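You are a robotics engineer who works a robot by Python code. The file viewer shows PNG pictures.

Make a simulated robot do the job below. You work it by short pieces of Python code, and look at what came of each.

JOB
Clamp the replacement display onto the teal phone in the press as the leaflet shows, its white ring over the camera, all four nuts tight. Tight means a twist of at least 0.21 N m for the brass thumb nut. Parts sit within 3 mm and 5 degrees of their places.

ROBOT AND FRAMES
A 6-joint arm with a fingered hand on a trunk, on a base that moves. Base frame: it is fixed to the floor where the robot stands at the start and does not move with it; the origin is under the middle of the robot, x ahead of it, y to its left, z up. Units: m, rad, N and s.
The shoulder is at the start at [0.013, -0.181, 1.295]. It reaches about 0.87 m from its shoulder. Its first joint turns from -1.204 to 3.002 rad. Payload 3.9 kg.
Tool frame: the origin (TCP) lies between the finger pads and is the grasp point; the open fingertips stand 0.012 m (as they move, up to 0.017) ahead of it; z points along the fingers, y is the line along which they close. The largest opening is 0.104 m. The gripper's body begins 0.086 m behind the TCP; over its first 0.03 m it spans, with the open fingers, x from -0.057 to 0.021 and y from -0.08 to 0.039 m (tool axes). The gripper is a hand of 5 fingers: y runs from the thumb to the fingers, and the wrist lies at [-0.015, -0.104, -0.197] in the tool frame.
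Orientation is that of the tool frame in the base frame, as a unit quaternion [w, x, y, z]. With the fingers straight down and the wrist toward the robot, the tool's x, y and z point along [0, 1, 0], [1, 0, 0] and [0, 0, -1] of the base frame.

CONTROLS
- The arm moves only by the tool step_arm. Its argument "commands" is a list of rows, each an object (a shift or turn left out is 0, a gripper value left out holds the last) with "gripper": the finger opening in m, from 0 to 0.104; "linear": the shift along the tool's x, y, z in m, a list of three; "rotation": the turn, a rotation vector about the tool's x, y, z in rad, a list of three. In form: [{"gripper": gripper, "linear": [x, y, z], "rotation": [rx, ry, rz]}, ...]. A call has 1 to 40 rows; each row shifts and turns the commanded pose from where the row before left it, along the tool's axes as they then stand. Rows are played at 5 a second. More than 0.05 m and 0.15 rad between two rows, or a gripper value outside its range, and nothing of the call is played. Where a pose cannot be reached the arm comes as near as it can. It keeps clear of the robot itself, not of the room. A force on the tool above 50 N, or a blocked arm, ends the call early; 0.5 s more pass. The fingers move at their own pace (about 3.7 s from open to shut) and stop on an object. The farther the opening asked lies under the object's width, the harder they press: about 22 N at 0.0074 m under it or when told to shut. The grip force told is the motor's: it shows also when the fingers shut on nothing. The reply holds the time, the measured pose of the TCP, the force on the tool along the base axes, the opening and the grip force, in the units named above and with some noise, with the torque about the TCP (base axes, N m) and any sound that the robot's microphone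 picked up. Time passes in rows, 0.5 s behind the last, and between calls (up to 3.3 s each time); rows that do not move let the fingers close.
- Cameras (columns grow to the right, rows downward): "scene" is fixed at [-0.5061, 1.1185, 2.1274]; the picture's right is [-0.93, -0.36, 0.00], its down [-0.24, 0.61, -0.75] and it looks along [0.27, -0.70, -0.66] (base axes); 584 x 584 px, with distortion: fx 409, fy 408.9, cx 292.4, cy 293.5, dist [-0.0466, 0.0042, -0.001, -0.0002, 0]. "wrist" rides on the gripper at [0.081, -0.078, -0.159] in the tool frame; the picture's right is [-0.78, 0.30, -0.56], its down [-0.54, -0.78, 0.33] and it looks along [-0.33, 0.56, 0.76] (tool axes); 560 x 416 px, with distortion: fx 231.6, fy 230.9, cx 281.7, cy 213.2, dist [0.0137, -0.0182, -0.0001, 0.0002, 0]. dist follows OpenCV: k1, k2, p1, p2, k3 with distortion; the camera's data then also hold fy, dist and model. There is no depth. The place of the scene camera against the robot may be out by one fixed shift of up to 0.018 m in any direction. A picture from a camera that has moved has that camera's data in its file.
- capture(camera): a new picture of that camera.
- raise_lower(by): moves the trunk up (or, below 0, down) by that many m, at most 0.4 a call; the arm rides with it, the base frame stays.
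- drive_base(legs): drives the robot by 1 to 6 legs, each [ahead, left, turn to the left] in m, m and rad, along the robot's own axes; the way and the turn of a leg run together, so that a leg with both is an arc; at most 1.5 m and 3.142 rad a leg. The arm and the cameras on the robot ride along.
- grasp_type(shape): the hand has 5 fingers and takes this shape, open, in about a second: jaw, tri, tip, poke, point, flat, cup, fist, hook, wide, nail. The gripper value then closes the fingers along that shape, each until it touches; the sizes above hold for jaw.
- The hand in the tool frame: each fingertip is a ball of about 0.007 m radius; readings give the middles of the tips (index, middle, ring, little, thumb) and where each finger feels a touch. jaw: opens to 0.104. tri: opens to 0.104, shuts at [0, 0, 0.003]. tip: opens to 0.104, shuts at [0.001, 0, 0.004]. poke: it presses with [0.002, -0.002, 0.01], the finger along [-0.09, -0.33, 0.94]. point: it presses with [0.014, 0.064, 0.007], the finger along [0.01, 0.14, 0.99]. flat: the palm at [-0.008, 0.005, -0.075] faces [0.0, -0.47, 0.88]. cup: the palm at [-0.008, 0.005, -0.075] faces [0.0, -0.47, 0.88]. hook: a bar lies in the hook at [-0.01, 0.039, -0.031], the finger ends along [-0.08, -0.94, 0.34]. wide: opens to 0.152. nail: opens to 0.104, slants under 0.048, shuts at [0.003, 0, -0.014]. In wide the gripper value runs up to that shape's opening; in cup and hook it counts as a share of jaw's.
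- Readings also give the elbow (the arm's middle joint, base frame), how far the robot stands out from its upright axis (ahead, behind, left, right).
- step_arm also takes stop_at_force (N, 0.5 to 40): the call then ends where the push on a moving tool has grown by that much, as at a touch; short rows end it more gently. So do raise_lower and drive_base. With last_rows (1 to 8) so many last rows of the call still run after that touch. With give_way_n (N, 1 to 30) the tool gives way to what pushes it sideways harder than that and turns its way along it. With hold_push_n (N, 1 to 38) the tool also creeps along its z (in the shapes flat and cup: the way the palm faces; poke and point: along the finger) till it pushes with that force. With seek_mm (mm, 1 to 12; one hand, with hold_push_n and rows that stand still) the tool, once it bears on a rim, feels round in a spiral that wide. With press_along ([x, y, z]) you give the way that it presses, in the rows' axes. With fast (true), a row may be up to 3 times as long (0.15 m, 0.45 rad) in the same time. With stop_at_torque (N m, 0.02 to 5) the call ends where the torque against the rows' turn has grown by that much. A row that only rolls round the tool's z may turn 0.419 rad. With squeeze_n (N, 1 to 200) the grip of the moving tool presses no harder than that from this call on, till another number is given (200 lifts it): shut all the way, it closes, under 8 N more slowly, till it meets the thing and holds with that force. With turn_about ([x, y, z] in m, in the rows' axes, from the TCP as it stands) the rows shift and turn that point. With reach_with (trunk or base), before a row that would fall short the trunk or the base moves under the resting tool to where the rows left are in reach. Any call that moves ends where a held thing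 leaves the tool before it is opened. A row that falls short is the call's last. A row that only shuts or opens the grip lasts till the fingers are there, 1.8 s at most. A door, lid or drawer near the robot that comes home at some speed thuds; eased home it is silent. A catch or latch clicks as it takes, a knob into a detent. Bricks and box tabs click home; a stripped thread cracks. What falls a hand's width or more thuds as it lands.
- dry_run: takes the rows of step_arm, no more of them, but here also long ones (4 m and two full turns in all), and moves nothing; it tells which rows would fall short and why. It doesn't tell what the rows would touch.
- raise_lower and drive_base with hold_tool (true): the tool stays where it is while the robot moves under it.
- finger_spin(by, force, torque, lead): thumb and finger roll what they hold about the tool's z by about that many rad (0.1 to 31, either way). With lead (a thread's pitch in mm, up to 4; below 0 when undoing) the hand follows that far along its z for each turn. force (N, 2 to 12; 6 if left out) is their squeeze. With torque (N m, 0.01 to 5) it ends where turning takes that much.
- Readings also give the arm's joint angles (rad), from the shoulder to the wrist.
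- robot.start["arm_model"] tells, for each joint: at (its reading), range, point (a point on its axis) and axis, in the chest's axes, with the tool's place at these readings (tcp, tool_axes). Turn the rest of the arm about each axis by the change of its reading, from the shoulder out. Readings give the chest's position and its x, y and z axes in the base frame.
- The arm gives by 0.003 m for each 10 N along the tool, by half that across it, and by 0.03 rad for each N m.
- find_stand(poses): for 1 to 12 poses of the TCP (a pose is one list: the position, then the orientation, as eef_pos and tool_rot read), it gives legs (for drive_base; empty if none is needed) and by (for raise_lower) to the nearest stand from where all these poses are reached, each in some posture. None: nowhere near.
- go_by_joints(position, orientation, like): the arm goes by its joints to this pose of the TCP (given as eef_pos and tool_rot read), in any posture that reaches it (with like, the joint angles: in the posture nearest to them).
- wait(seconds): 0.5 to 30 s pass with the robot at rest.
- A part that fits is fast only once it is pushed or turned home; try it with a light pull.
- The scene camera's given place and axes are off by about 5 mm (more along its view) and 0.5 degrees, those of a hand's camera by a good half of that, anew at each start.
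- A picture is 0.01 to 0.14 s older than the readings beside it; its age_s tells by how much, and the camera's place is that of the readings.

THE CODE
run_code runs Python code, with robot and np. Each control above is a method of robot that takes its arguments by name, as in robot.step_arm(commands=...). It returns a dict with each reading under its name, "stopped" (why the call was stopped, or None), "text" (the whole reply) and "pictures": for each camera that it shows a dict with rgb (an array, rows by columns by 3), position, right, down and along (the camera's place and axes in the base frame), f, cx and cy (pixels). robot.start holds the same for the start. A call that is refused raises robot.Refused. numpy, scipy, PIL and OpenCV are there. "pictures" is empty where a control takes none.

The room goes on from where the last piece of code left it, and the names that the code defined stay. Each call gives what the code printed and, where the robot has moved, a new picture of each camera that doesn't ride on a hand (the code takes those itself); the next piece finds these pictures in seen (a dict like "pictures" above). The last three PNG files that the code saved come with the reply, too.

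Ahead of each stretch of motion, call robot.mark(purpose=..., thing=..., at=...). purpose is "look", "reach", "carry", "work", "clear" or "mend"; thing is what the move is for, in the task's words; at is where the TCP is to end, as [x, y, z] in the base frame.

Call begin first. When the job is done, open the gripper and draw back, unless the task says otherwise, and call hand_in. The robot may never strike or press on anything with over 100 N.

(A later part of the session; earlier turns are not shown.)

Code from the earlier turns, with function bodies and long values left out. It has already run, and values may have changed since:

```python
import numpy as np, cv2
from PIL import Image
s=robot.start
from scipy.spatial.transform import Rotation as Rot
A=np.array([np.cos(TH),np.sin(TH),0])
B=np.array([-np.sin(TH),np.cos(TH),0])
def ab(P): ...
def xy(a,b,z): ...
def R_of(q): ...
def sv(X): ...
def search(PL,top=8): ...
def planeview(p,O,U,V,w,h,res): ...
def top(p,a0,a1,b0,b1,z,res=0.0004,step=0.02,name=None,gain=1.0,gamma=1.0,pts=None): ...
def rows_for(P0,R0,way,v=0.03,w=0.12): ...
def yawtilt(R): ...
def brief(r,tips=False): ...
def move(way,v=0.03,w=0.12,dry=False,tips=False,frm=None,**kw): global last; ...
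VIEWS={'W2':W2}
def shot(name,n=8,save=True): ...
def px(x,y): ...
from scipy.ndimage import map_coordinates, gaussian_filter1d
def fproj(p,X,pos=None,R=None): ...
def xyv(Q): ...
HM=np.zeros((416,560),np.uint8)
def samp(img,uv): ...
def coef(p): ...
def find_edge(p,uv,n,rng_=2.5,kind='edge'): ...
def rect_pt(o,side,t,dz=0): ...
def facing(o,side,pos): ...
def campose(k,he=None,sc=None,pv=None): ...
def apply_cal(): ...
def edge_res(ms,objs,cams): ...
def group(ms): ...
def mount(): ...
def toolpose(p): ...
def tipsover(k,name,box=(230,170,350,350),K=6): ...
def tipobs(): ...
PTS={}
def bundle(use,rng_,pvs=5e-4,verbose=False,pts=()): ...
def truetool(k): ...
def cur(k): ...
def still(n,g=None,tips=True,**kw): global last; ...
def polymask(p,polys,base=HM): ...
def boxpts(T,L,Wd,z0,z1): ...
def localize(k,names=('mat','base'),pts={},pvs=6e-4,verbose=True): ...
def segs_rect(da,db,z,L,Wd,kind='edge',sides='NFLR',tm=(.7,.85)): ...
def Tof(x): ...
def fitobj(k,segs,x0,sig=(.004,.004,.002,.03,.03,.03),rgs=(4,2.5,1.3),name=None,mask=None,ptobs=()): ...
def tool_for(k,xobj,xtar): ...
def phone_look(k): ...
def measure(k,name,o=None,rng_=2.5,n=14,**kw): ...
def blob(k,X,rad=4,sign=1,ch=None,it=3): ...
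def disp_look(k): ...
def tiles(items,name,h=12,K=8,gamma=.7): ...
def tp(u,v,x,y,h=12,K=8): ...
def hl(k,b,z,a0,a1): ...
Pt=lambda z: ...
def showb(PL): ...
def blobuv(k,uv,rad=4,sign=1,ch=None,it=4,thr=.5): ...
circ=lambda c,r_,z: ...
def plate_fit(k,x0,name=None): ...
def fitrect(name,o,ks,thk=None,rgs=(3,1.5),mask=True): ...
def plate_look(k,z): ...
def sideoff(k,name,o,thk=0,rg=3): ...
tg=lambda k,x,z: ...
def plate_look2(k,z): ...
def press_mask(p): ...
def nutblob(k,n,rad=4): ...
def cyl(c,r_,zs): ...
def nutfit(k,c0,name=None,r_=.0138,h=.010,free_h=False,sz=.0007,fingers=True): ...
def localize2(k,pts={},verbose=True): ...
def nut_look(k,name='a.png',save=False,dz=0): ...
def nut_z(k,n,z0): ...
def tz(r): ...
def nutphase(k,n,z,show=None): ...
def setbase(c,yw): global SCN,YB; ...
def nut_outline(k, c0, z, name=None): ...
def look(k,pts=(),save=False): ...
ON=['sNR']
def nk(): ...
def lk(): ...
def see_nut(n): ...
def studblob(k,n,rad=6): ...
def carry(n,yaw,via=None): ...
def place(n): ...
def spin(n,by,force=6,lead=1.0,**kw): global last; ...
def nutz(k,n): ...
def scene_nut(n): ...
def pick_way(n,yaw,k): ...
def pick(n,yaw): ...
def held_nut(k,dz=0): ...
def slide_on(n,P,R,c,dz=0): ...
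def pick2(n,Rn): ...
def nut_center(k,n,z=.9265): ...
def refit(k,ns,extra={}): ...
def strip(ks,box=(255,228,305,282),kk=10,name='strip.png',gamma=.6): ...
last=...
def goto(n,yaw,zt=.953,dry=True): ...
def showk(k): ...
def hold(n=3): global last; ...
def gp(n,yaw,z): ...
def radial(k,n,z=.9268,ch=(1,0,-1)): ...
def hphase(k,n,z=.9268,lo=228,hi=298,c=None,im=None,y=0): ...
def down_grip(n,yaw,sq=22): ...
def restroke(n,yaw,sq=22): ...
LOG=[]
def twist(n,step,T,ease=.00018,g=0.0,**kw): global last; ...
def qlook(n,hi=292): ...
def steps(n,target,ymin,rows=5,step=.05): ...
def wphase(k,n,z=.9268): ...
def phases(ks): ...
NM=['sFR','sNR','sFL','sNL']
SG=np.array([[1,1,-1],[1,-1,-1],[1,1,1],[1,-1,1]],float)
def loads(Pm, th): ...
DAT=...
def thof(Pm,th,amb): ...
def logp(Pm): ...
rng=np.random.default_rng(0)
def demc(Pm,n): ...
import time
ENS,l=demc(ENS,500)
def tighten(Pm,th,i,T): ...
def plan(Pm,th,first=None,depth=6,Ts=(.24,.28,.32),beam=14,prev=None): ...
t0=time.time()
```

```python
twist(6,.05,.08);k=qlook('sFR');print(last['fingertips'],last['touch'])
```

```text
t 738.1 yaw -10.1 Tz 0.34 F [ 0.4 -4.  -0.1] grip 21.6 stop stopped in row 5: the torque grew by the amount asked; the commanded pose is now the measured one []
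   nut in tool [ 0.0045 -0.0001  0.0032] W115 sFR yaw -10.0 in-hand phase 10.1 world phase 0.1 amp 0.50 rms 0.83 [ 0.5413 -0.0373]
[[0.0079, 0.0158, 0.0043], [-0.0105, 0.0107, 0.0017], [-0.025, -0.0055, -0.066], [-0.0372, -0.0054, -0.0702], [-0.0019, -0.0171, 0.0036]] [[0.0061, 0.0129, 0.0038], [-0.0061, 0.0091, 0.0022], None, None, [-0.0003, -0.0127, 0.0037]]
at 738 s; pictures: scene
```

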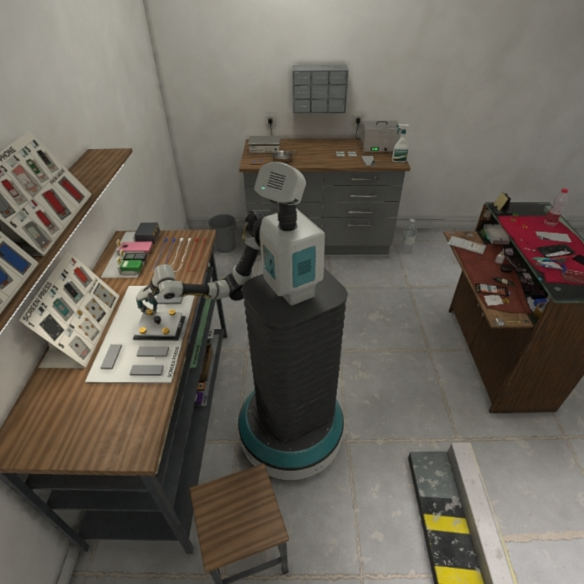

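```python
hphase(lk(),'sFR',lo=222,hi=280);strip(['W113','W114','W115']);refit(lk(),['sFL','sFR'])
DAT.append(([98,144,103,60],0,.34,.04,1))
ENS,l=demc(ENS,300)
plan(ENS[:30],thof(ENS[:30],[98,144,103,60],1),depth=6,beam=10,Ts=(.25,.30,.35),prev=0)
```

```text
W115 sFR yaw -10.0 in-hand phase 3.8 world phase 23.8 amp 0.17 rms 0.11 [ 0.5406 -0.0367]
W115 press [ 0.4932  0.0191 -0.0412] res mm [ 0.    0.03 -0.   -0.03 -0.02]
[('sNR', 0.25)] [0.13 0.25 0.12 0.36] [0.03 0.   0.02 0.02] min 0.110 [ 0. 28.  0.  0.]
[('sNR', 0.3)] [0.08 0.3  0.16 0.32] [0.03 0.   0.02 0.03] min 0.084 [ 0. 32.  0.  0.]
[('sFL', 0.35), ('sNL', 0.35)] [0.15 0.23 0.18 0.34] [0.03 0.02 0.03 0.01] min 0.145 [ 0.  0. 52. 23.]
[('sFL', 0.3), ('sNL', 0.35)] [0.16 0.21 0.17 0.35] [0.03 0.03 0.03 0.  ] min 0.144 [ 0.  0. 41. 13.]
[('sNR', 0.35), ('sFR', 0.35), ('sFL', 0.25)] [0.14 0.29 0.25 0.28] [0.02 0.02 0.   0.03] min 0.140 [47. 38. 43.  0.]
[('sNR', 0.35), ('sFR', 0.35), ('sFL', 0.25)] [0.14 0.29 0.25 0.28] [0.02 0.02 0.   0.03] min 0.140 [47. 38. 43.  0.]
[('sNR', 0.35), ('sFL', 0.35), ('sFR', 0.35), ('sFL', 0.25)] [0.18 0.26 0.24 0.29] [0.04 0.02 0.01 0.03] min 0.179 [60. 38. 53.  0.]
[('sNR', 0.35), ('sFL', 0.35), ('sFR', 0.35), ('sFL', 0.25)] [0.18 0.26 0.24 0.29] [0.04 0.02 0.01 0.03] min 0.179 [60. 38. 53.  0.]
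[('sNR', 0.35), ('sFR', 0.35), ('sFL', 0.35), ('sFR', 0.35), ('sNR', 0.25)] [0.21 0.25 0.22 0.33] [0.04 0.   0.02 0.03] min 0.199 [71. 48. 51.  0.]
[('sNR', 0.35), ('sFR', 0.35), ('sFL', 0.35), ('sFR', 0.35), ('sNR', 0.25)] [0.21 0.25 0.22 0.33] [0.04 0.   0.02 0.03] min 0.199 [71. 48. 51.  0.]
[('sNR', 0.35), ('sFL', 0.35), ('sFR', 0.35), ('sFL', 0.35), ('sFR', 0.35), ('sNR', 0.25)] [0.22 0.24 0.24 0.31] [0.04 0.01 0.03 0.04] min 0.211 [79. 47. 61.  0.]
[('sNR', 0.35), ('sFR', 0.35), ('sFL', 0.35), ('sFR', 0.35), ('sFL', 0.35), ('sFR', 0.25)] [0.25 0.22 0.24 0.32] [0.   0.04 0.06 0.05] min 0.205 [78. 38. 71.  0.]
at 738 s; pictures: strip.png
```

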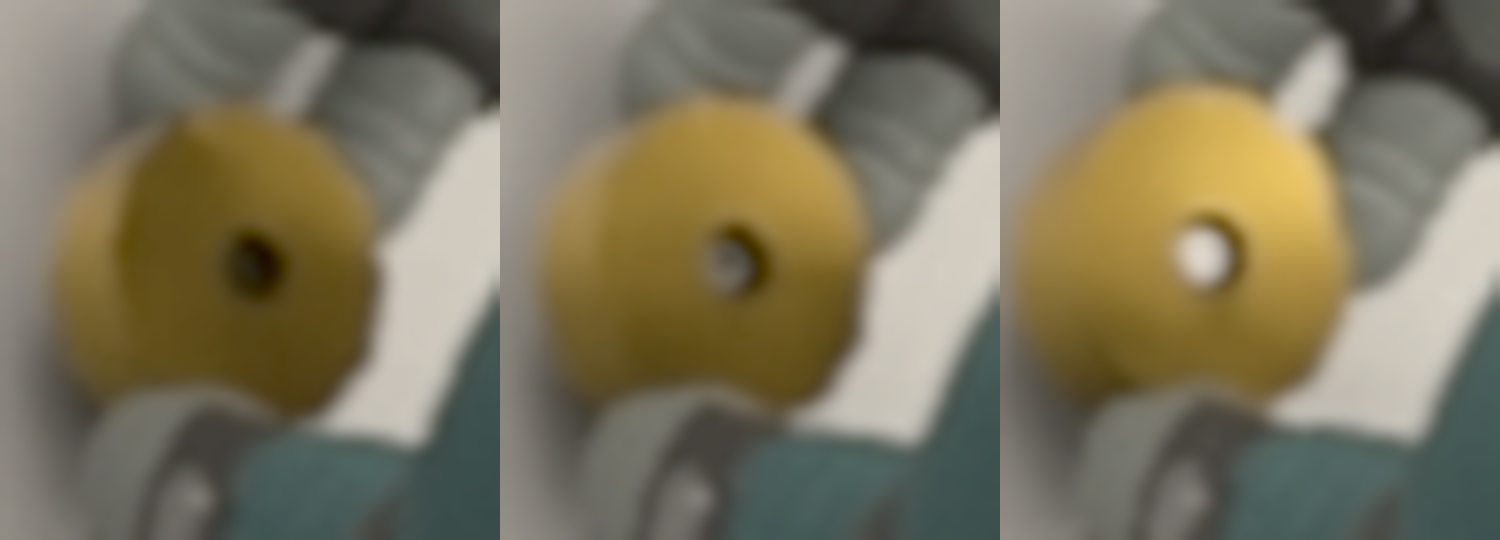

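```python
def twist(n,step,T,d=(0,0,0),g=0.0,**kw):
    global last
    rows=[];R=np.eye(3);d=np.array(d,float)
    for i in range(n):
        rows.append({'rotation':[0,0,step],'linear':(R.T@d/3 if i<3 else d*0).tolist(),'gripper':g});R=R@Rot.from_rotvec([0,0,step]).as_matrix()
    last=robot.step_arm(commands=rows,stop_at_torque=T,**kw)
    print('t',last['time_s'],'yaw %.1f'%yawtilt(R_of(last['tool_rot']))[0],'Tz',last['ft_torque'][2],'Ftool',(R_of(last['tool_rot']).T@last['wrist_force']).round(1),'grip',last['gripper_force'],'stop',(last['stopped'] or '')[:45],[(k_,last[k_]) for k_ in last if k_ not in s and not k_.startswith(('touch','joints allow','stopped','mean'))])
def corr(n):
    P,R=cur(lk());e=R.T@(xy(*PTS[n][:2],.9215)-P)-np.array([-.0006,.0008,0]);e[2]=0
    return np.clip(e*.6,-.0008,.0008)
def steps(n,target,ymin,rows=4,step=.05):
    while yawtilt(R_of(last['tool_rot']))[0]-np.degrees(rows*step)>ymin:
        T=last['ft_torque'][2]
        twist(rows,step,max(.08,target+.04-T),corr(n));k=qlook(n,hi=286);LOG.append((n,k,last['ft_torque'][2]))
        if last['stopped'] or last['ft_torque'][2]>target-.02 or np.linalg.norm(last['wrist_force'])>7.5: break
def down_grip(n,yaw,sq=22):
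    P,R=cur(lk());G=gp(n,yaw,.9257);G=(G[0]+G[1][:,0]*.0005,G[1])
    move([(*G,.040,.005)],frm=(P,R))
    robot.mark(purpose='work',thing='brass thumb nut',at=G[0].tolist())
    still(2,.0,squeeze_n=sq,tips=False)
goto('sNR',72);phases([lk()])
down_grip('sNR',72);qlook('sNR');steps('sNR',.35,-13)
```

```text
20 every row is in reach
t 740.0 ab [ 0.539  -0.0408  0.9257] yaw/tilt [-10.14  -0.19  -0.37] F(ab) [-0.3 -0.1  0. ] T [-0.01  0.02 -0.01] g 0.0449 0.1 stop: None
  q [0.262, 0.168, 0.0, 1.808, -0.234, -1.55, 0.627] [-0.398, 0.06]
   mean force : [0.17, -1.04, -0.07]
   joints allow a turn about the tool's z of : [1.222, -2.269]
t 743.8 ab [ 0.4437 -0.0317  0.9441] yaw/tilt [71.25  0.28 -0.23] F(ab) [-0.6  0.3 -1.2] T [ 0.03 -0.    0.  ] g 0.0449 0.0 stop: None
  q [-0.007, 0.77, 0.0, 2.152, 1.035, -1.344, -0.298] [-0.398, 0.06]
   joints allow a turn about the tool's z of : [1.571, -0.873]
W116 pv [ 0.0004  0.0009 -0.     -0.0022  0.0001 -0.0006] mat-N:-0.13(24) mat-F:-0.04(8) mat-L:0.12(30) ris-F:0.15(30) ris-L:-0.05(30) 
  tool [ 0.4441 -0.0316  0.9435] [71.26  0.14 -0.28]
obj [0.4929 0.0186 0.9102] deg [ 1.27  0.38 -1.65] sd [0.0006 0.0009 0.0023 0.0185 0.0088 0.0063] [(-0.01, 24), None, (-0.01, 4), (-0.03, 6)]
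sNR [ 0.4444 -0.0332] nut in tool [-0.0007 -0.0013  0.022 ]
W116 t744  sFR                   sNR  13.3(0.13/0.08)  sFL                   sNL   1.6(0.16/0.78)
t 744.9 ab [ 0.4427 -0.034   0.9241] yaw/tilt [72.28 -0.39  0.26] F(ab) [-0.3  0.3 -0.4] T [ 0.02  0.01 -0.01] g 0.0405 0.1 stop: None
  q [-0.028, 0.754, 0.0, 2.112, 1.047, -1.312, -0.356] [-0.398, 0.06]
   joints allow a turn about the tool's z of : [1.571, -0.873]
t 747.3 ab [ 0.4425 -0.0341  0.9238] yaw/tilt [72.28 -0.36  0.37] F(ab) [-0.8  0.4 -0.3] T [-0.02 -0.01 -0.04] g 0.0194 15.8 stop: None
  q [-0.03, 0.754, 0.0, 2.112, 1.047, -1.311, -0.354] [-0.398, 0.06]
   mean force : [-0.01, -0.01, 0.27]
   touch : [[0.0069, 0.0121, 0.0042], [-0.0077, 0.013, 0.0032], None, None, [-0.0002, -0.0136, 0.0036]]
   joints allow a turn about the tool's z of : [1.571, -0.873]
   nut in tool [-0.0007  0.0019  0.0039] W117 sNR yaw 72.2 in-hand phase 29.5 world phase 11.7 amp 0.13 rms 0.02 [ 0.4444 -0.0321]
t 748.6 yaw 60.9 Tz 0.04 Ftool [ 3.8 -2.3  0.6] grip 22.5 stop  []
   nut in tool [-0.002   0.0009  0.003 ] W118 sNR yaw 60.9 in-hand phase 7.9 world phase 8.8 amp 0.17 rms 0.05 [ 0.444  -0.0318]
t 749.6 yaw 49.9 Tz 0.16 Ftool [ 4.7 -2.3 -0.3] grip 22.1 stop  []
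   nut in tool [-0.0017  0.0011  0.0032] W119 sNR yaw 49.8 in-hand phase 20.8 world phase 10.7 amp 0.45 rms 0.18 [ 0.4443 -0.0316]
t 750.9 yaw 38.2 Tz 0.32 Ftool [ 6.1 -3.5 -0.6] grip 21.9 stop  []
   nut in tool [-0.0014  0.0012  0.0036] W120 sNR yaw 38.2 in-hand phase 1.7 world phase 9.9 amp 0.12 rms 0.14 [ 0.4442 -0.0322]
t 752.7 yaw 26.8 Tz 0.26 Ftool [-3.6 -3.  -0.8] grip 21.7 stop  []
   nut in tool [0.0025 0.0005 0.0038] W121 sNR yaw 26.9 in-hand phase 11.8 world phase 8.7 amp 0.13 rms 0.06 [ 0.4443 -0.0324]
t 753.8 yaw 15.4 Tz 0.32 Ftool [-8.4 -3.9  1. ] grip 22.2 stop  []
   nut in tool [ 0.0028 -0.0003  0.0037] W122 sNR yaw 15.4 in-hand phase 19.4 world phase 4.8 amp 0.20 rms 0.27 [ 0.4453 -0.0321]
at 754 s; pictures: scene, W116.png
```

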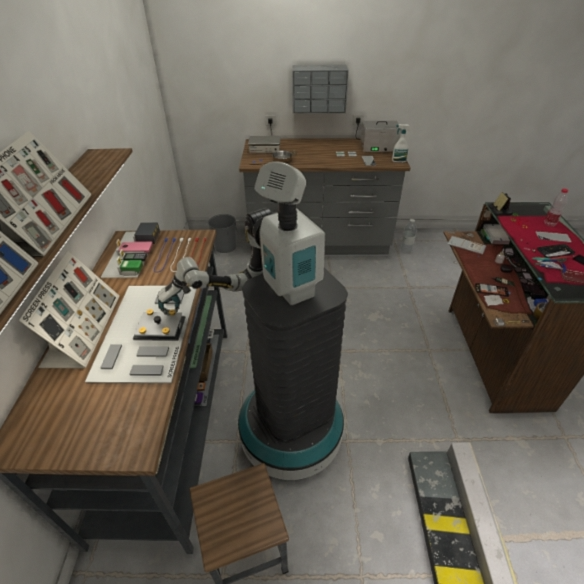

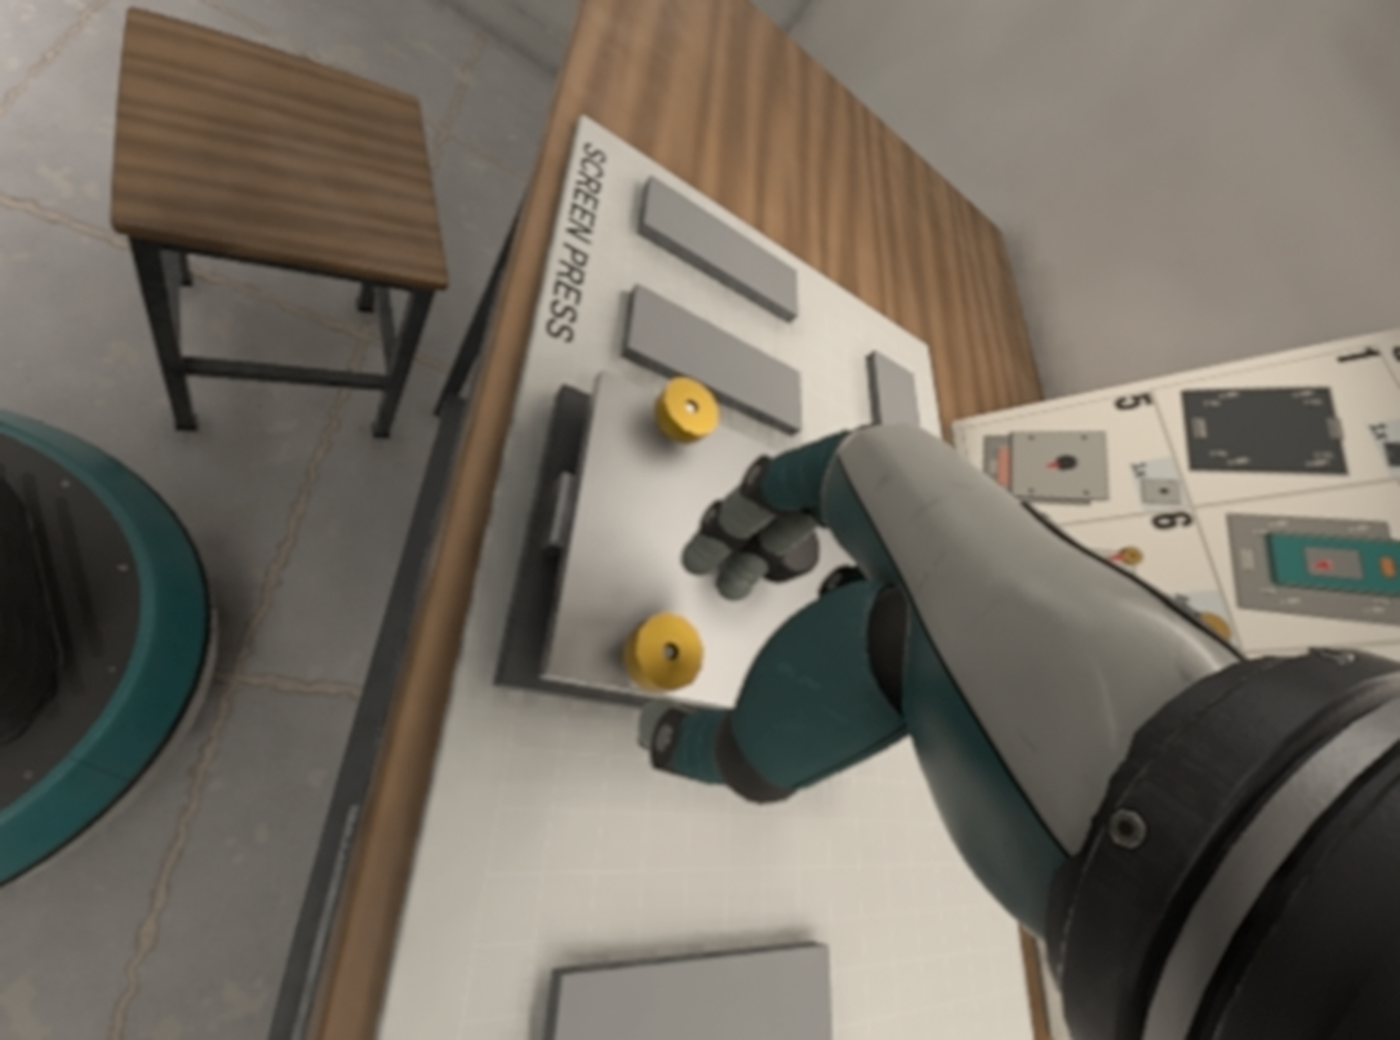

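```python
def rect(k,n,z=.9268,res=.0001):
    p=VIEWS[k];X=PTS[n];im=planeview(p,xy(X[0]+.018,X[1]+.018,z),-B,-A,.036,.036,res).astype(np.float32)
    im=im+1.0*(im-cv2.GaussianBlur(im,(0,0),12));im=(255*np.clip(im/255,0,1)**.7).astype(np.uint8).copy();cv2.putText(im,k,(5,15),0,.5,(255,255,0),1);return im
ks=['W108','W109','W110','W111','W112','W113','W114','W115']
Image.fromarray(np.vstack([np.hstack([rect(k_,'sFR') for k_ in ks[:4]]),np.hstack([rect(k_,'sFR') for k_ in ks[4:]]),np.hstack([rect(k_,'sNR') for k_ in ['W117','W118','W119','W120']])])).save('rect.png')
for k_ in ks+['W%d'%i for i in range(117,123)]:
    r=VIEWS[k_]['r'];print(k_,r['ft_torque'][2],r['gripper_width'],[r['fingertips'][i] for i in (0,1,4)],[r['touch'][i] for i in (0,1,4)] if r.get('touch') else None)
phases(['W%d'%i for i in range(115,123)])
```

```text
W108 0.03 0.0452 [[0.0087, 0.0287, 0.0023], [-0.0095, 0.0288, 0.0045], [0.0002, -0.031, 0.0026]] None
W109 -0.02 0.0172 [[0.0093, 0.0155, 0.0037], [-0.0078, 0.0164, 0.0036], [0.0008, -0.0184, 0.0025]] [[0.0065, 0.0117, 0.0041], [-0.0046, 0.0127, 0.0036], [-0.0007, -0.0127, 0.0027]]
W110 0.02 0.0186 [[0.0106, 0.0151, 0.0034], [-0.0091, 0.0148, 0.0044], [0.0008, -0.0184, 0.0025]] [[0.0058, 0.0118, 0.004], [-0.006, 0.0121, 0.0047], [-0.0005, -0.0126, 0.0027]]
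W111 0.13 0.0158 [[0.0096, 0.014, 0.0034], [-0.0089, 0.0159, 0.0038], [-0.0027, -0.0161, 0.0032]] [[0.0069, 0.0119, 0.0037], [-0.0064, 0.0125, 0.0041], [-0.0022, -0.013, 0.0024]]
W112 0.23 0.0158 [[0.0096, 0.014, 0.0034], [-0.0089, 0.0159, 0.0038], [-0.0019, -0.0171, 0.0036]] [[0.0065, 0.0123, 0.0041], [-0.0063, 0.0122, 0.0031], [-0.0023, -0.0133, 0.0036]]
W113 0.21 0.0156 [[0.0091, 0.0154, 0.0037], [-0.0088, 0.015, 0.0038], [-0.0019, -0.0171, 0.0036]] [[0.0073, 0.0105, 0.0047], [-0.0072, 0.0105, 0.0038], [-0.0012, -0.0128, 0.0033]]
W114 0.29 0.0157 [[0.0091, 0.0154, 0.0037], [-0.0089, 0.0146, 0.003], [-0.0019, -0.0171, 0.0036]] [[0.0067, 0.0116, 0.005], [-0.0084, 0.0091, 0.0032], [-0.0005, -0.0132, 0.0026]]
W115 0.34 0.0153 [[0.0079, 0.0158, 0.0043], [-0.0105, 0.0107, 0.0017], [-0.0019, -0.0171, 0.0036]] [[0.0061, 0.0129, 0.0038], [-0.0061, 0.0091, 0.0022], [-0.0003, -0.0127, 0.0037]]
W117 -0.04 0.0194 [[0.0091, 0.0157, 0.0042], [-0.0092, 0.0167, 0.0037], [0.0013, -0.018, 0.0025]] [[0.0069, 0.0121, 0.0042], [-0.0077, 0.013, 0.0032], [-0.0002, -0.0136, 0.0036]]
W118 0.04 0.0173 [[0.0083, 0.0156, 0.003], [-0.0092, 0.0167, 0.0037], [-0.0009, -0.0178, 0.0033]] [[0.0073, 0.0103, 0.0041], [-0.008, 0.013, 0.0041], [-0.0029, -0.0135, 0.0027]]
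W119 0.16 0.0173 [[0.01, 0.0148, 0.0037], [-0.0094, 0.0157, 0.0038], [-0.0033, -0.0171, 0.0027]] [[0.0073, 0.0114, 0.0032], [-0.0072, 0.0134, 0.0049], [-0.0033, -0.0129, 0.0037]]
W120 0.32 0.0163 [[0.0082, 0.0147, 0.0035], [-0.0091, 0.0159, 0.004], [-0.0033, -0.0171, 0.0027]] [[0.0063, 0.012, 0.0032], [-0.0055, 0.0135, 0.0043], [-0.0018, -0.0123, 0.0032]]
W121 0.26 0.0163 [[0.0099, 0.016, 0.0026], [-0.0099, 0.0131, 0.0031], [-0.0021, -0.0169, 0.003]] [[0.0086, 0.0122, 0.0025], [-0.0076, 0.0091, 0.003], [-0.0001, -0.0128, 0.0029]]
W122 0.32 0.0159 [[0.0081, 0.0158, 0.0026], [-0.0101, 0.0119, 0.0029], [-0.003, -0.0176, 0.0027]] [[0.0073, 0.0127, 0.0035], [-0.0062, 0.0091, 0.0029], [-0.0013, -0.013, 0.0026]]
W115 t738  sFR   0.6(0.20/1.34)  sNR                   sFL  10.6(0.16/0.55)  sNL                 
W116 t744  sFR                   sNR  13.3(0.13/0.08)  sFL                   sNL   1.6(0.16/0.78)
W117 t747  sFR                   sNR                   sFL                   sNL   8.8(0.07/0.49)
W118 t749  sFR                   sNR                   sFL                   sNL  17.2(0.27/0.63)
W119 t750  sFR                   sNR                   sFL  29.9(0.03/0.28)  sNL  19.0(0.29/1.00)
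W120 t751  sFR                   sNR                   sFL  29.5(0.07/0.17)  sNL  15.6(0.10/0.14)
W121 t753  sFR                   sNR                   sFL   4.6(0.18/0.15)  sNL  16.7(0.17/0.14)
W122 t754  sFR                   sNR                   sFL   8.4(0.06/0.24)  sNL  16.9(0.13/0.41)
at 754 s; pictures: rect.png
```

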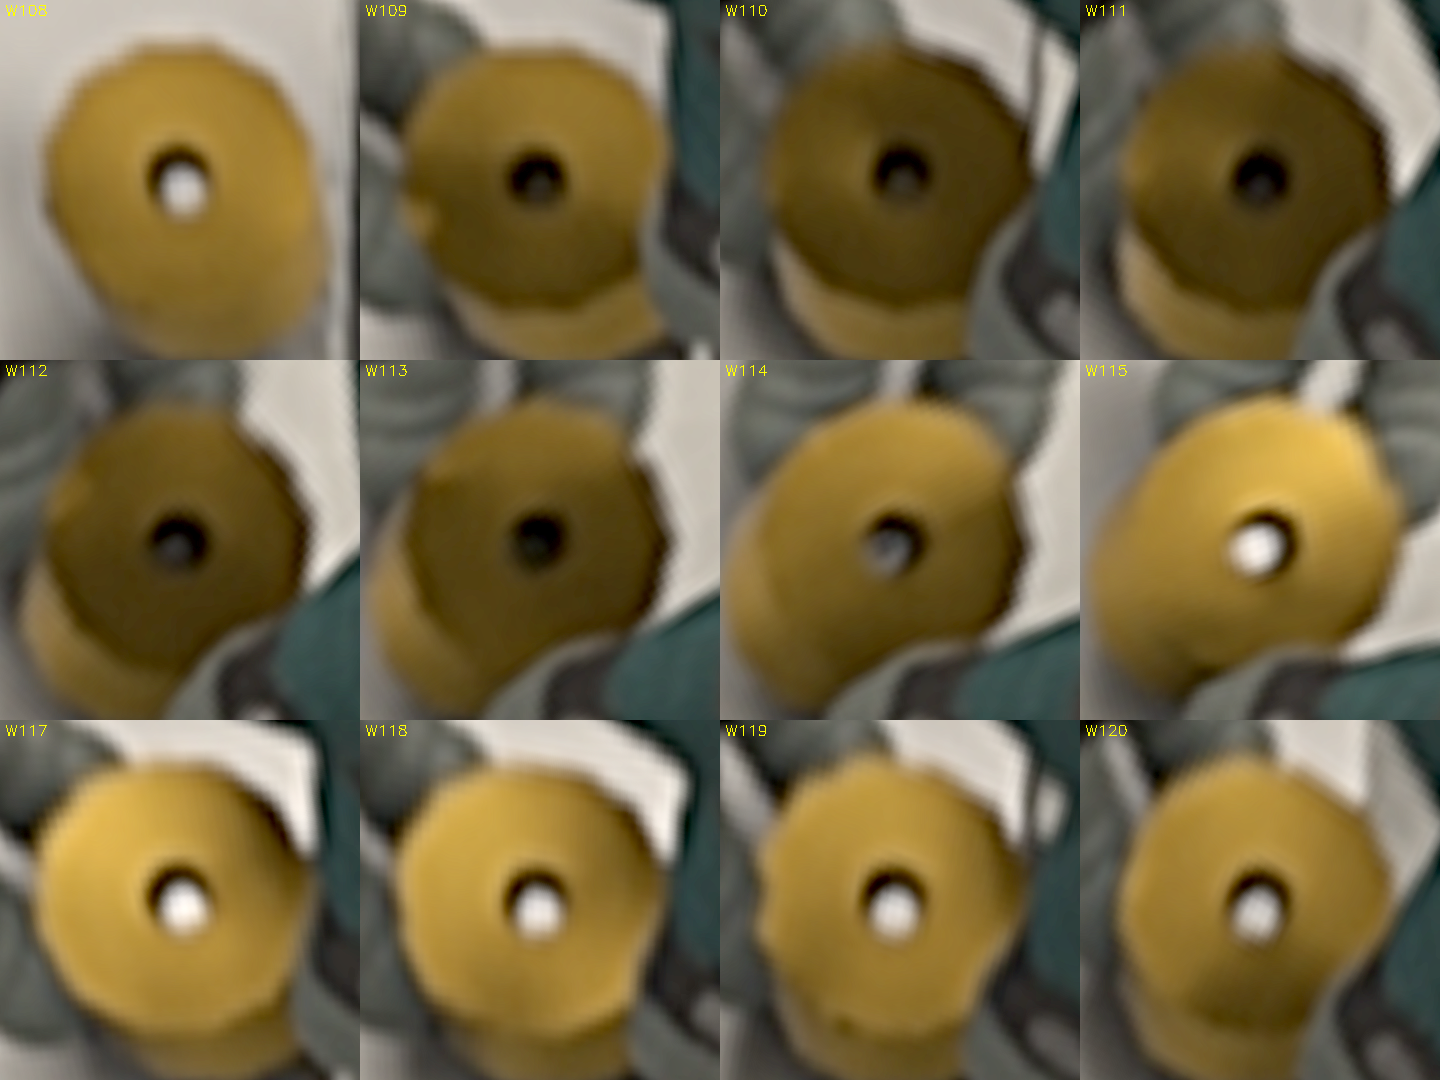

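```python
DAT.append(([98,145,103,60],1,.31,-.025,1))
ENS=np.array([np.log(.008),np.log(.02),1.3,.56,70,-40,60,60,0])+rng.normal(size=(160,9))*np.array([.5,.7,.25,.1,60,60,60,60,1])
ENS,l=demc(ENS,900);print(np.median(l),l.max())
def rep():
    print('K,k',np.exp(ENS[:,:2]).mean(0),np.exp(ENS[:,:2]).std(0),ENS[:,2:].mean(0).round(2),ENS[:,2:].std(0).round(2),'amb',(ENS[:,8]>0).mean())
    for d in DAT:
        T=loads(ENS,thof(ENS,d[0],d[4]));print(d[:3],T.mean(0).round(2),T.std(0).round(2))
rep();hphase('W122','sNR',lo=222,hi=280)
```

```text
-30.858811392603027 -27.74436828644826
K,k [0.0097 0.0109] [0.0014 0.0029] [  1.3    0.53   5.37 -19.65  32.21 114.14  -0.77] [ 0.17  0.09 17.62 17.54 21.38 24.68  0.52] amb 0.0
([15, 0, 0, 0], 0, 0.18) [0.17 0.   0.   0.26] [0.02 0.   0.   0.03]
([33, 0, 0, 0], 0, 0.24) [0.21 0.   0.   0.28] [0.02 0.   0.   0.03]
([44, 0, 0, 0], 0, 0.25) [0.23 0.   0.   0.3 ] [0.02 0.   0.   0.03]
([45, 34, 0, 0], 1, 0.03) [0.24 0.   0.   0.3 ] [0.02 0.   0.   0.03]
([45, 79, 0, 0], 1, 0.0) [0.2  0.06 0.   0.3 ] [0.02 0.01 0.   0.03]
([45, 118, 0, 0], 1, 0.12) [0.12 0.17 0.   0.29] [0.02 0.01 0.   0.03]
([45, 146, 0, 0], 1, 0.28) [0.07 0.26 0.02 0.28] [0.02 0.02 0.02 0.03]
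([45, 144, 16, 0], 2, 0.1) [0.05 0.29 0.08 0.24] [0.02 0.02 0.02 0.03]
([45, 144, 65, 0], 2, 0.237) [0.   0.37 0.26 0.13] [0.01 0.02 0.02 0.02]
([45, 144, 90, 0], 2, 0.26) [0.   0.4  0.35 0.08] [0.   0.02 0.02 0.02]
([45, 144, 100, 0], 2, 0.31) [0.   0.42 0.38 0.06] [0.   0.02 0.02 0.02]
([45, 144, 103, 22], 3, 0.06) [0.   0.42 0.35 0.12] [0.01 0.02 0.02 0.02]
([45, 144, 103, 53], 3, 0.247) [0.03 0.39 0.28 0.22] [0.02 0.03 0.02 0.02]
([45, 144, 103, 60], 3, 0.3) [0.04 0.39 0.27 0.24] [0.03 0.03 0.02 0.02]
([65, 144, 103, 60], 0, 0.015) [0.12 0.33 0.24 0.29] [0.02 0.02 0.02 0.02]
([70, 144, 103, 60], 0, 0.13) [0.14 0.32 0.23 0.3 ] [0.02 0.02 0.02 0.02]
([85, 144, 103, 60], 0, 0.23) [0.2  0.28 0.2  0.33] [0.02 0.02 0.02 0.03]
([90, 144, 103, 60], 0, 0.21) [0.22 0.26 0.19 0.34] [0.02 0.02 0.02 0.03]
([92, 144, 103, 60], 0, 0.29) [0.23 0.26 0.19 0.35] [0.02 0.02 0.03 0.03]
([98, 144, 103, 60], 0, 0.34) [0.26 0.24 0.18 0.36] [0.02 0.02 0.03 0.03]
([98, 145, 103, 60], 1, 0.31) [0.25 0.25 0.18 0.36] [0.02 0.02 0.03 0.03]
W122 sNR yaw 15.4 in-hand phase 12.2 world phase 27.6 amp 0.15 rms 0.59 [ 0.4439 -0.0321]
at 754 s; pictures: none, as the robot has not moved
```

```python
def steps(n,target,ymin,rows=4,step=.05,first=6):
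    r_=first
    while yawtilt(R_of(last['tool_rot']))[0]-np.degrees(r_*step)>ymin:
        T=last['ft_torque'][2]
        twist(r_,step,max(.08,target+.04-max(T,0)),corr(n));k=qlook(n,hi=286);LOG.append((n,k,last['ft_torque'][2]));r_=rows
        if last['stopped'] or last['ft_torque'][2]>target-.025 or np.linalg.norm(last['wrist_force'])>7.5: break
goto('sFL',40,zt=.958);phases([lk()]);refit(lk(),['sFL','sNL'])
down_grip('sFL',40);qlook('sFL');steps('sFL',.33,-50)
```

```text
18 every row is in reach
t 755.7 ab [ 0.4454 -0.0366  0.924 ] yaw/tilt [15.27 -0.08  0.09] F(ab) [-0.7  0.2 -0.5] T [-0.01  0.01  0.04] g 0.0447 0.0 stop: None
  q [-0.024, 0.227, 0.0, 2.196, 0.033, -1.539, 0.332] [-0.398, 0.06]
   mean force : [0.55, -2.05, -0.14]
   joints allow a turn about the tool's z of : [0.524, -1.92]
t 759.6 ab [0.5442 0.0735 0.9421] yaw/tilt [39.79 -0.14  0.39] F(ab) [ 0.4 -0.7 -0.7] T [-0.01  0.01 -0.01] g 0.0447 0.1 stop: None
  q [0.415, 0.124, 0.0, 1.747, 0.236, -1.51, -0.131] [-0.398, 0.06]
   joints allow a turn about the tool's z of : [2.094, -1.571]
W123 pv [-0.0001  0.0005 -0.0008 -0.0005 -0.0004 -0.001 ] mat-N:-0.05(5) mat-F:0.03(8) mat-L:-0.00(20) 
  tool [0.5446 0.0728 0.9426] [39.81 -0.24  0.26]
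obj [0.4915 0.0192 0.908 ] deg [ 0.02 -4.48 -1.81] sd [0.0009 0.0001 0.0017 0.0042 0.0374 0.0017] [(-0.0, 9), (0.09, 11), (0.11, 12), (-0.22, 1)]
sFL [0.5434 0.0722] nut in tool [ 0.0002 -0.0013  0.0211]
W123 t760  sFR  25.6(0.14/0.08)  sNR                   sFL   4.8(0.14/0.57)  sNL  16.3(0.18/0.43)
W123 press [ 0.4939  0.0197 -0.0303] res mm [ 0.08 -0.   -0.08  0.    0.01]
t 760.7 ab [0.5408 0.0709 0.9267] yaw/tilt [39.68  0.11  0.35] F(ab) [ 0.7  1.  -0.4] T [-0.01 -0.02  0.01] g 0.0386 0.0 stop: None
  q [0.38, 0.12, 0.0, 1.742, 0.229, -1.464, -0.14] [-0.398, 0.06]
   joints allow a turn about the tool's z of : [2.269, -1.571]
t 762.7 ab [0.5403 0.0707 0.9262] yaw/tilt [39.68  0.2   0.28] F(ab) [-1.  -0.5 -0.9] T [-0.01 -0.03 -0.02] g 0.0187 22.1 stop: None
  q [0.38, 0.12, 0.0, 1.742, 0.229, -1.464, -0.14] [-0.398, 0.06]
   mean force : [-0.23, -0.37, 0.14]
   touch : [[0.007, 0.0134, 0.0043], [-0.0067, 0.0137, 0.0038], None, None, [-0.0004, -0.0107, 0.0029]]
   joints allow a turn about the tool's z of : [2.269, -1.571]
   nut in tool [-0.0016  0.003   0.0044] W124 sFL yaw 39.8 in-hand phase 27.4 world phase 7.2 amp 0.09 rms 0.05 [0.5432 0.0728]
t 764.5 yaw 22.9 Tz 0.19 Ftool [ 5.1 -1.5 -1.2] grip 21.1 stop  []
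   nut in tool [-0.0024  0.0025  0.0045] W125 sFL yaw 22.8 in-hand phase 10.6 world phase 3.4 amp 0.22 rms 0.07 [0.544  0.0719]
t 765.8 yaw 12.0 Tz 0.36 Ftool [ 8.3 -4.1 -0.2] grip 22.1 stop  []
   nut in tool [-0.0033  0.0021  0.0041] W126 sFL yaw 12.1 in-hand phase 19.3 world phase 1.4 amp 0.05 rms 0.08 [0.5443 0.072 ]
at 766 s; pictures: scene, W123.png
```

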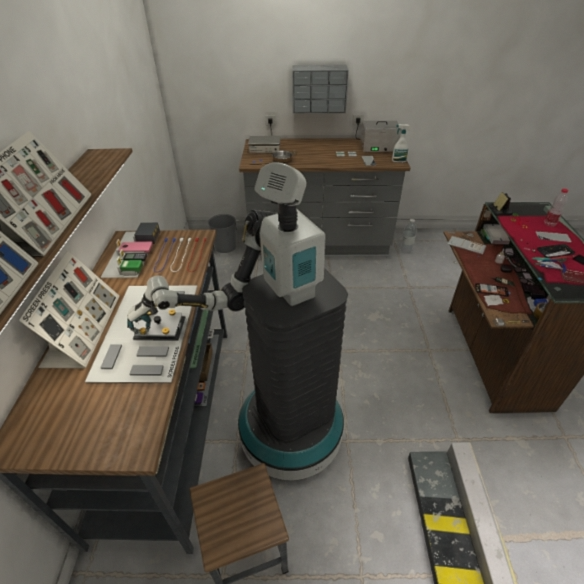

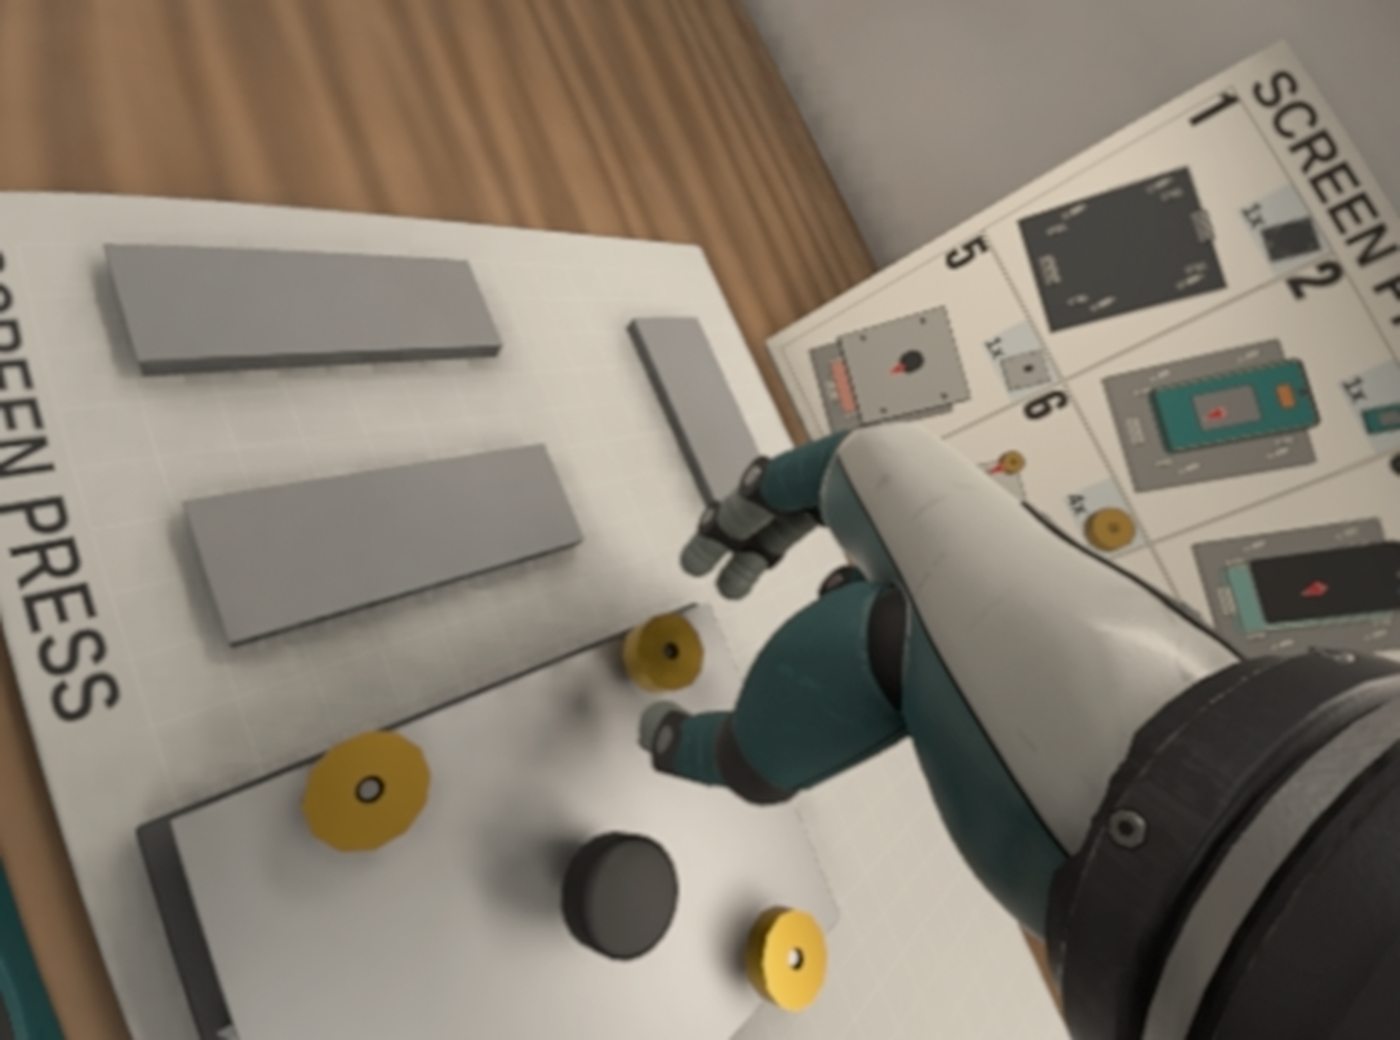

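```python
goto('sNL',92,zt=.953);phases([lk()]);refit(lk(),['sNL'])
def down_grip(n,yaw,sq=22):
    P,R=cur(lk());G=gp(n,yaw,.9257);G=(G[0]+G[1][:,0]*.0012,G[1])
    move([(*G,.040,.005)],frm=(P,R))
    robot.mark(purpose='work',thing='brass thumb nut',at=G[0].tolist())
    still(2,.0,squeeze_n=sq,tips=False)
def corr(n):
    P,R=cur(lk());e=R.T@(xy(*PTS[n][:2],.9215)-P)-np.array([-.002,.0012,0]);e[2]=0
    return np.clip(e*.6,-.0008,.0008)
down_grip('sNL',92);qlook('sNL');steps('sNL',.34,31)
```

```text
18 every row is in reach
t 768.2 ab [0.5405 0.0759 0.9252] yaw/tilt [12.55 -0.17  0.91] F(ab) [-0.4 -0.   0.5] T [ 0.01 -0.   -0.01] g 0.0435 0.1 stop: None
  q [0.384, -0.04, 0.0, 1.693, -0.204, -1.438, 0.258] [-0.398, 0.06]
   mean force : [-0.37, 0.22, -0.2]
   joints allow a turn about the tool's z of : [1.745, -2.094]
t 771.5 ab [0.4487 0.071  0.9419] yaw/tilt [90.98  0.46 -0.67] F(ab) [-0.7 -0.4 -0.3] T [ 0.01  0.02 -0.02] g 0.0435 0.0 stop: None
  q [0.339, 0.253, 0.0, 1.922, 0.824, -1.803, -0.738] [-0.398, 0.06]
   joints allow a turn about the tool's z of : [1.047, -0.349]
W127 pv [ 0.0007  0.0011  0.0002 -0.0011  0.0007 -0.0004] mat-N:0.05(20) mat-F:0.01(3) mat-L:-0.00(13) ris-L:0.02(6) 
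  tool [0.4504 0.0716 0.9412] [90.94  0.53 -0.79]
obj [0.4934 0.02   0.9102] deg [-0.27 -0.63 -1.87] sd [0.0001 0.0001 0.0002 0.0056 0.0016 0.0024] [(0.03, 24), (-0.0, 16), (0.03, 4), (-0.01, 3)]
sNL [0.4479 0.0748] nut in tool [0.0027 0.0035 0.0196]
W127 t772  sFR                   sNR                   sFL                   sNL  12.9(0.12/0.09)
W127 press [ 0.4941  0.0193 -0.033 ] res mm [0. 0. 0.]
t 772.6 ab [0.4446 0.074  0.9254] yaw/tilt [92.04 -0.13 -0.09] F(ab) [-0.  -0.1 -0.8] T [ 0.   -0.02  0.02] g 0.0413 0.1 stop: None
  q [0.319, 0.243, 0.0, 1.895, 0.829, -1.777, -0.775] [-0.398, 0.06]
   joints allow a turn about the tool's z of : [1.047, -0.349]
t 774.8 ab [0.444  0.074  0.9257] yaw/tilt [92.04 -0.13 -0.09] F(ab) [-0.9  0.9  0.3] T [0.02 0.   0.  ] g 0.0195 15.2 stop: None
  q [0.318, 0.244, 0.0, 1.897, 0.829, -1.777, -0.775] [-0.398, 0.06]
   mean force : [-0.43, 0.34, -0.1]
   touch : [[0.007, 0.0107, 0.0044], [-0.0078, 0.012, 0.004], None, None, [-0.0008, -0.013, 0.0022]]
   joints allow a turn about the tool's z of : [1.047, -0.349]
   nut in tool [-0.0022  0.0006  0.0046] W128 sNL yaw 92.1 in-hand phase 10.0 world phase 12.1 amp 0.14 rms 0.07 [0.4474 0.0756]
t 776.6 yaw 75.6 Tz 0.23 Ftool [ 6.2  1.9 -0.2] grip 22.0 stop  []
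   nut in tool [-0.0035  0.0013  0.0045] W129 sNL yaw 75.5 in-hand phase 29.6 world phase 15.1 amp 0.15 rms 0.04 [0.4478 0.0763]
t 778.2 yaw 66.2 Tz 0.28 Ftool [ 5.   1.1 -1.3] grip 22.2 stop stopped in row 4: the torque grew by the amou []
   nut in tool [-0.0045  0.0017  0.0043] W130 sNL yaw 66.2 in-hand phase 4.8 world phase 11.0 amp 0.22 rms 0.09 [0.4481 0.0758]
at 778 s; pictures: scene, W127.png
```

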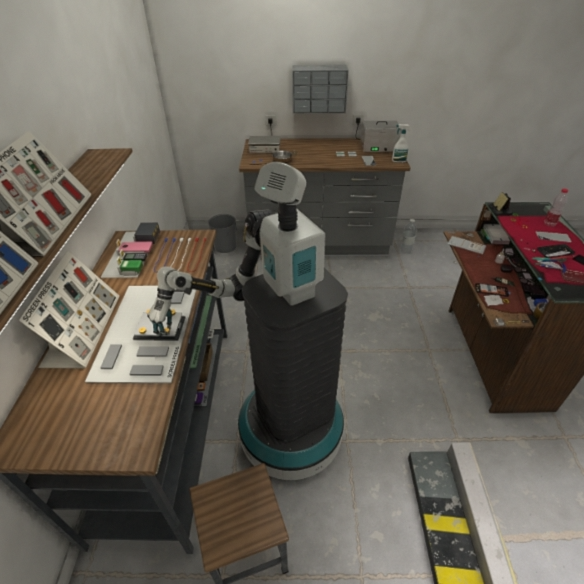

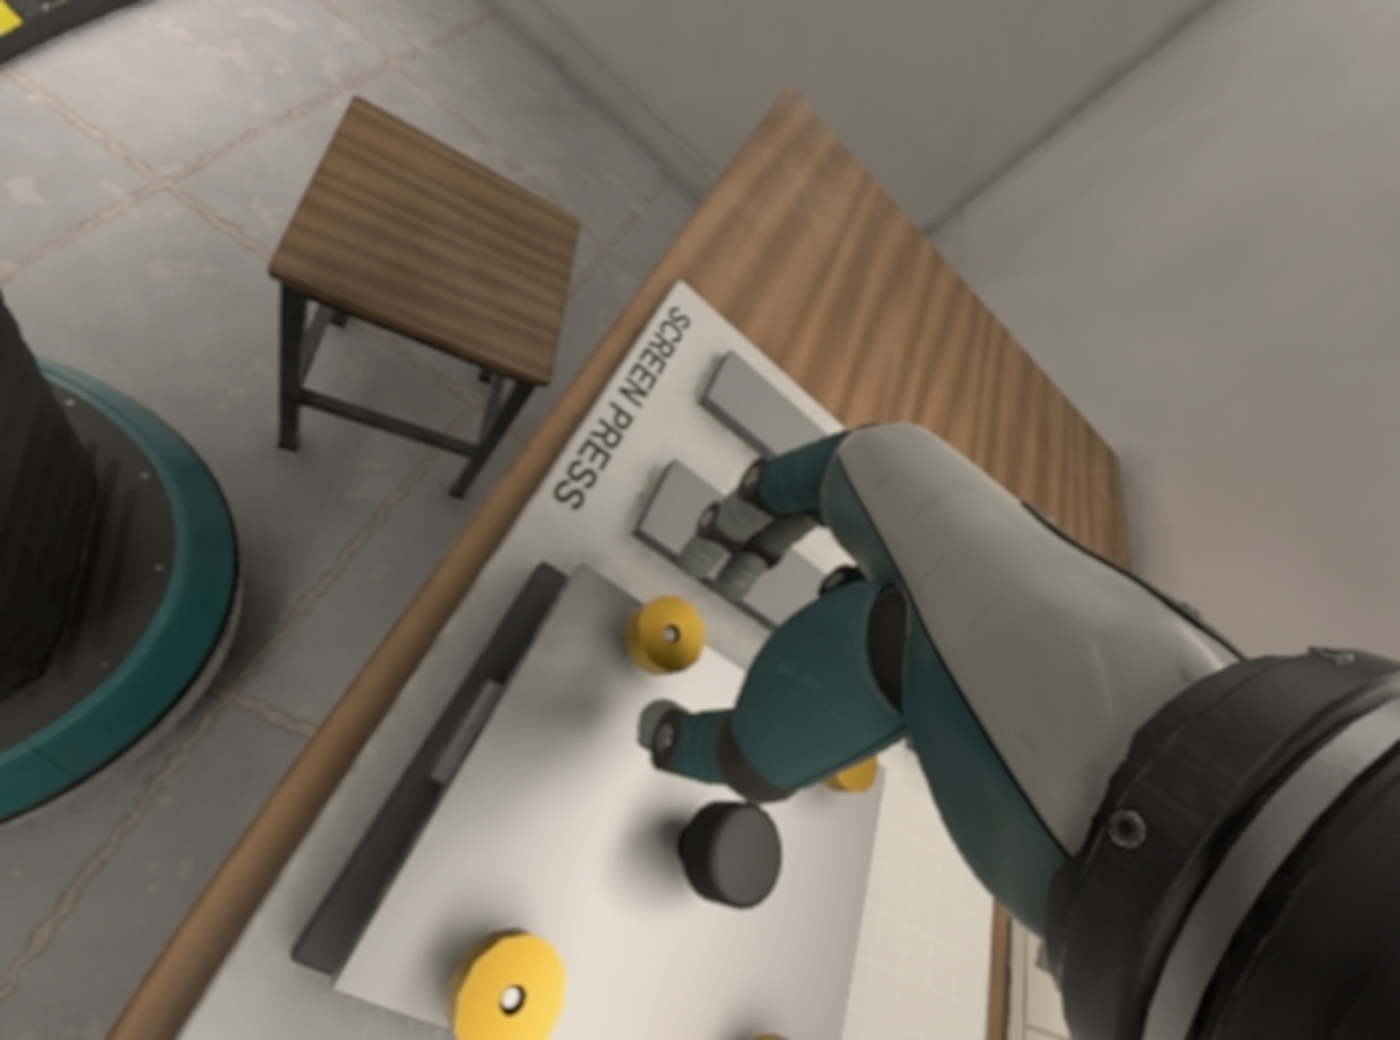

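```python
goto('sFR',66,zt=.958);phases([lk()]);x=refit(lk(),ON);setbase(x,x[2])
down_grip('sFR',66);qlook('sFR');steps('sFR',.34,-10)
```

```text
18 every row is in reach
t 780.6 ab [0.4412 0.0764 0.9258] yaw/tilt [66.55 -0.72  0.67] F(ab) [-0.7 -0.4 -0.2] T [ 0.02  0.01 -0.02] g 0.0441 0.0 stop: None
  q [0.213, 0.148, 0.0, 2.023, 0.529, -1.649, -0.44] [-0.398, 0.06]
   mean force : [-0.2, -0.11, 0.48]
   joints allow a turn about the tool's z of : [0.524, -0.873]
t 784.0 ab [ 0.5414 -0.0376  0.9422] yaw/tilt [65.75  0.11 -0.04] F(ab) [0.1 0.2 0.8] T [-0.    0.02 -0.06] g 0.0441 0.1 stop: None
  q [0.283, 0.637, 0.0, 1.794, 0.974, -1.438, -0.445] [-0.398, 0.06]
   joints allow a turn about the tool's z of : [2.443, -0.873]
W131 pv [-0.0004  0.0005 -0.0009 -0.0008 -0.0024 -0.0005] mat-N:-0.10(20) mat-F:-0.04(14) mat-L:0.14(27) ris-N:-0.05(28) ris-F:0.21(30) ris-L:-0.05(30) 
  tool [ 0.5405 -0.0386  0.9427] [65.72  0.11 -0.16]
obj [0.4926 0.0178 0.9113] deg [ 0.8  -0.37 -2.16] sd [0.0001 0.0001 0.0002 0.0032 0.0035 0.0011] [(-0.02, 24), (-0.01, 13), (0.01, 11), (-0.02, 19)]
sFR [ 0.5395 -0.0361] nut in tool [0.002  0.002  0.0212]
W131 t784  sFR  28.1(0.17/0.05)  sNR   9.6(0.14/0.04)  sFL   4.2(0.15/0.14)  sNL   0.0(0.38/1.19)
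W131 press [ 0.4938  0.0197 -0.036 ] res mm [-0.12  0.27 -0.23 -0.25  0.05 -0.08  0.3   0.06 -0.01]
t 785.6 ab [ 0.5374 -0.0359  0.9244] yaw/tilt [65.75  0.06 -0.15] F(ab) [-0.1  0.4  0.2] T [-0.04  0.01  0.  ] g 0.0406 0.1 stop: None
  q [0.265, 0.607, 0.0, 1.773, 0.946, -1.415, -0.473] [-0.398, 0.06]
   joints allow a turn about the tool's z of : [2.618, -1.047]
t 788.0 ab [ 0.5372 -0.0357  0.9241] yaw/tilt [65.86  0.06 -0.15] F(ab) [-2.2  0.2 -0.8] T [-0.    0.04  0.06] g 0.0182 21.7 stop: None
  q [0.267, 0.606, 0.0, 1.772, 0.946, -1.415, -0.475] [-0.398, 0.06]
   mean force : [-0.72, 0.34, 0.33]
   touch : [[0.0061, 0.0093, 0.0039], [-0.0078, 0.0131, 0.0038], None, None, [0.0002, -0.0135, 0.0026]]
   joints allow a turn about the tool's z of : [2.618, -1.047]
   nut in tool [-0.002   0.0002  0.0032] W132 sFR yaw 65.8 in-hand phase 19.8 world phase 25.6 amp 0.10 rms 0.10 [ 0.5402 -0.0353]
t 789.5 yaw 49.3 Tz 0.17 Ftool [ 3.  -1.3  0.8] grip 21.8 stop  []
   nut in tool [-0.0028  0.0015  0.0035] W133 sFR yaw 49.5 in-hand phase 8.1 world phase 27.6 amp 0.63 rms 0.39 [ 0.5401 -0.0369]
t 791.0 yaw 41.1 Tz 0.42 Ftool [ 3.1 -3.8 -0.7] grip 21.7 stop stopped in row 4: the torque grew by the amou []
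   nut in tool [-0.0034  0.0014  0.0026] W134 sFR yaw 41.1 in-hand phase 10.4 world phase 21.4 amp 0.13 rms 0.07 [ 0.5401 -0.0357]
at 791 s; pictures: scene, W131.png
```

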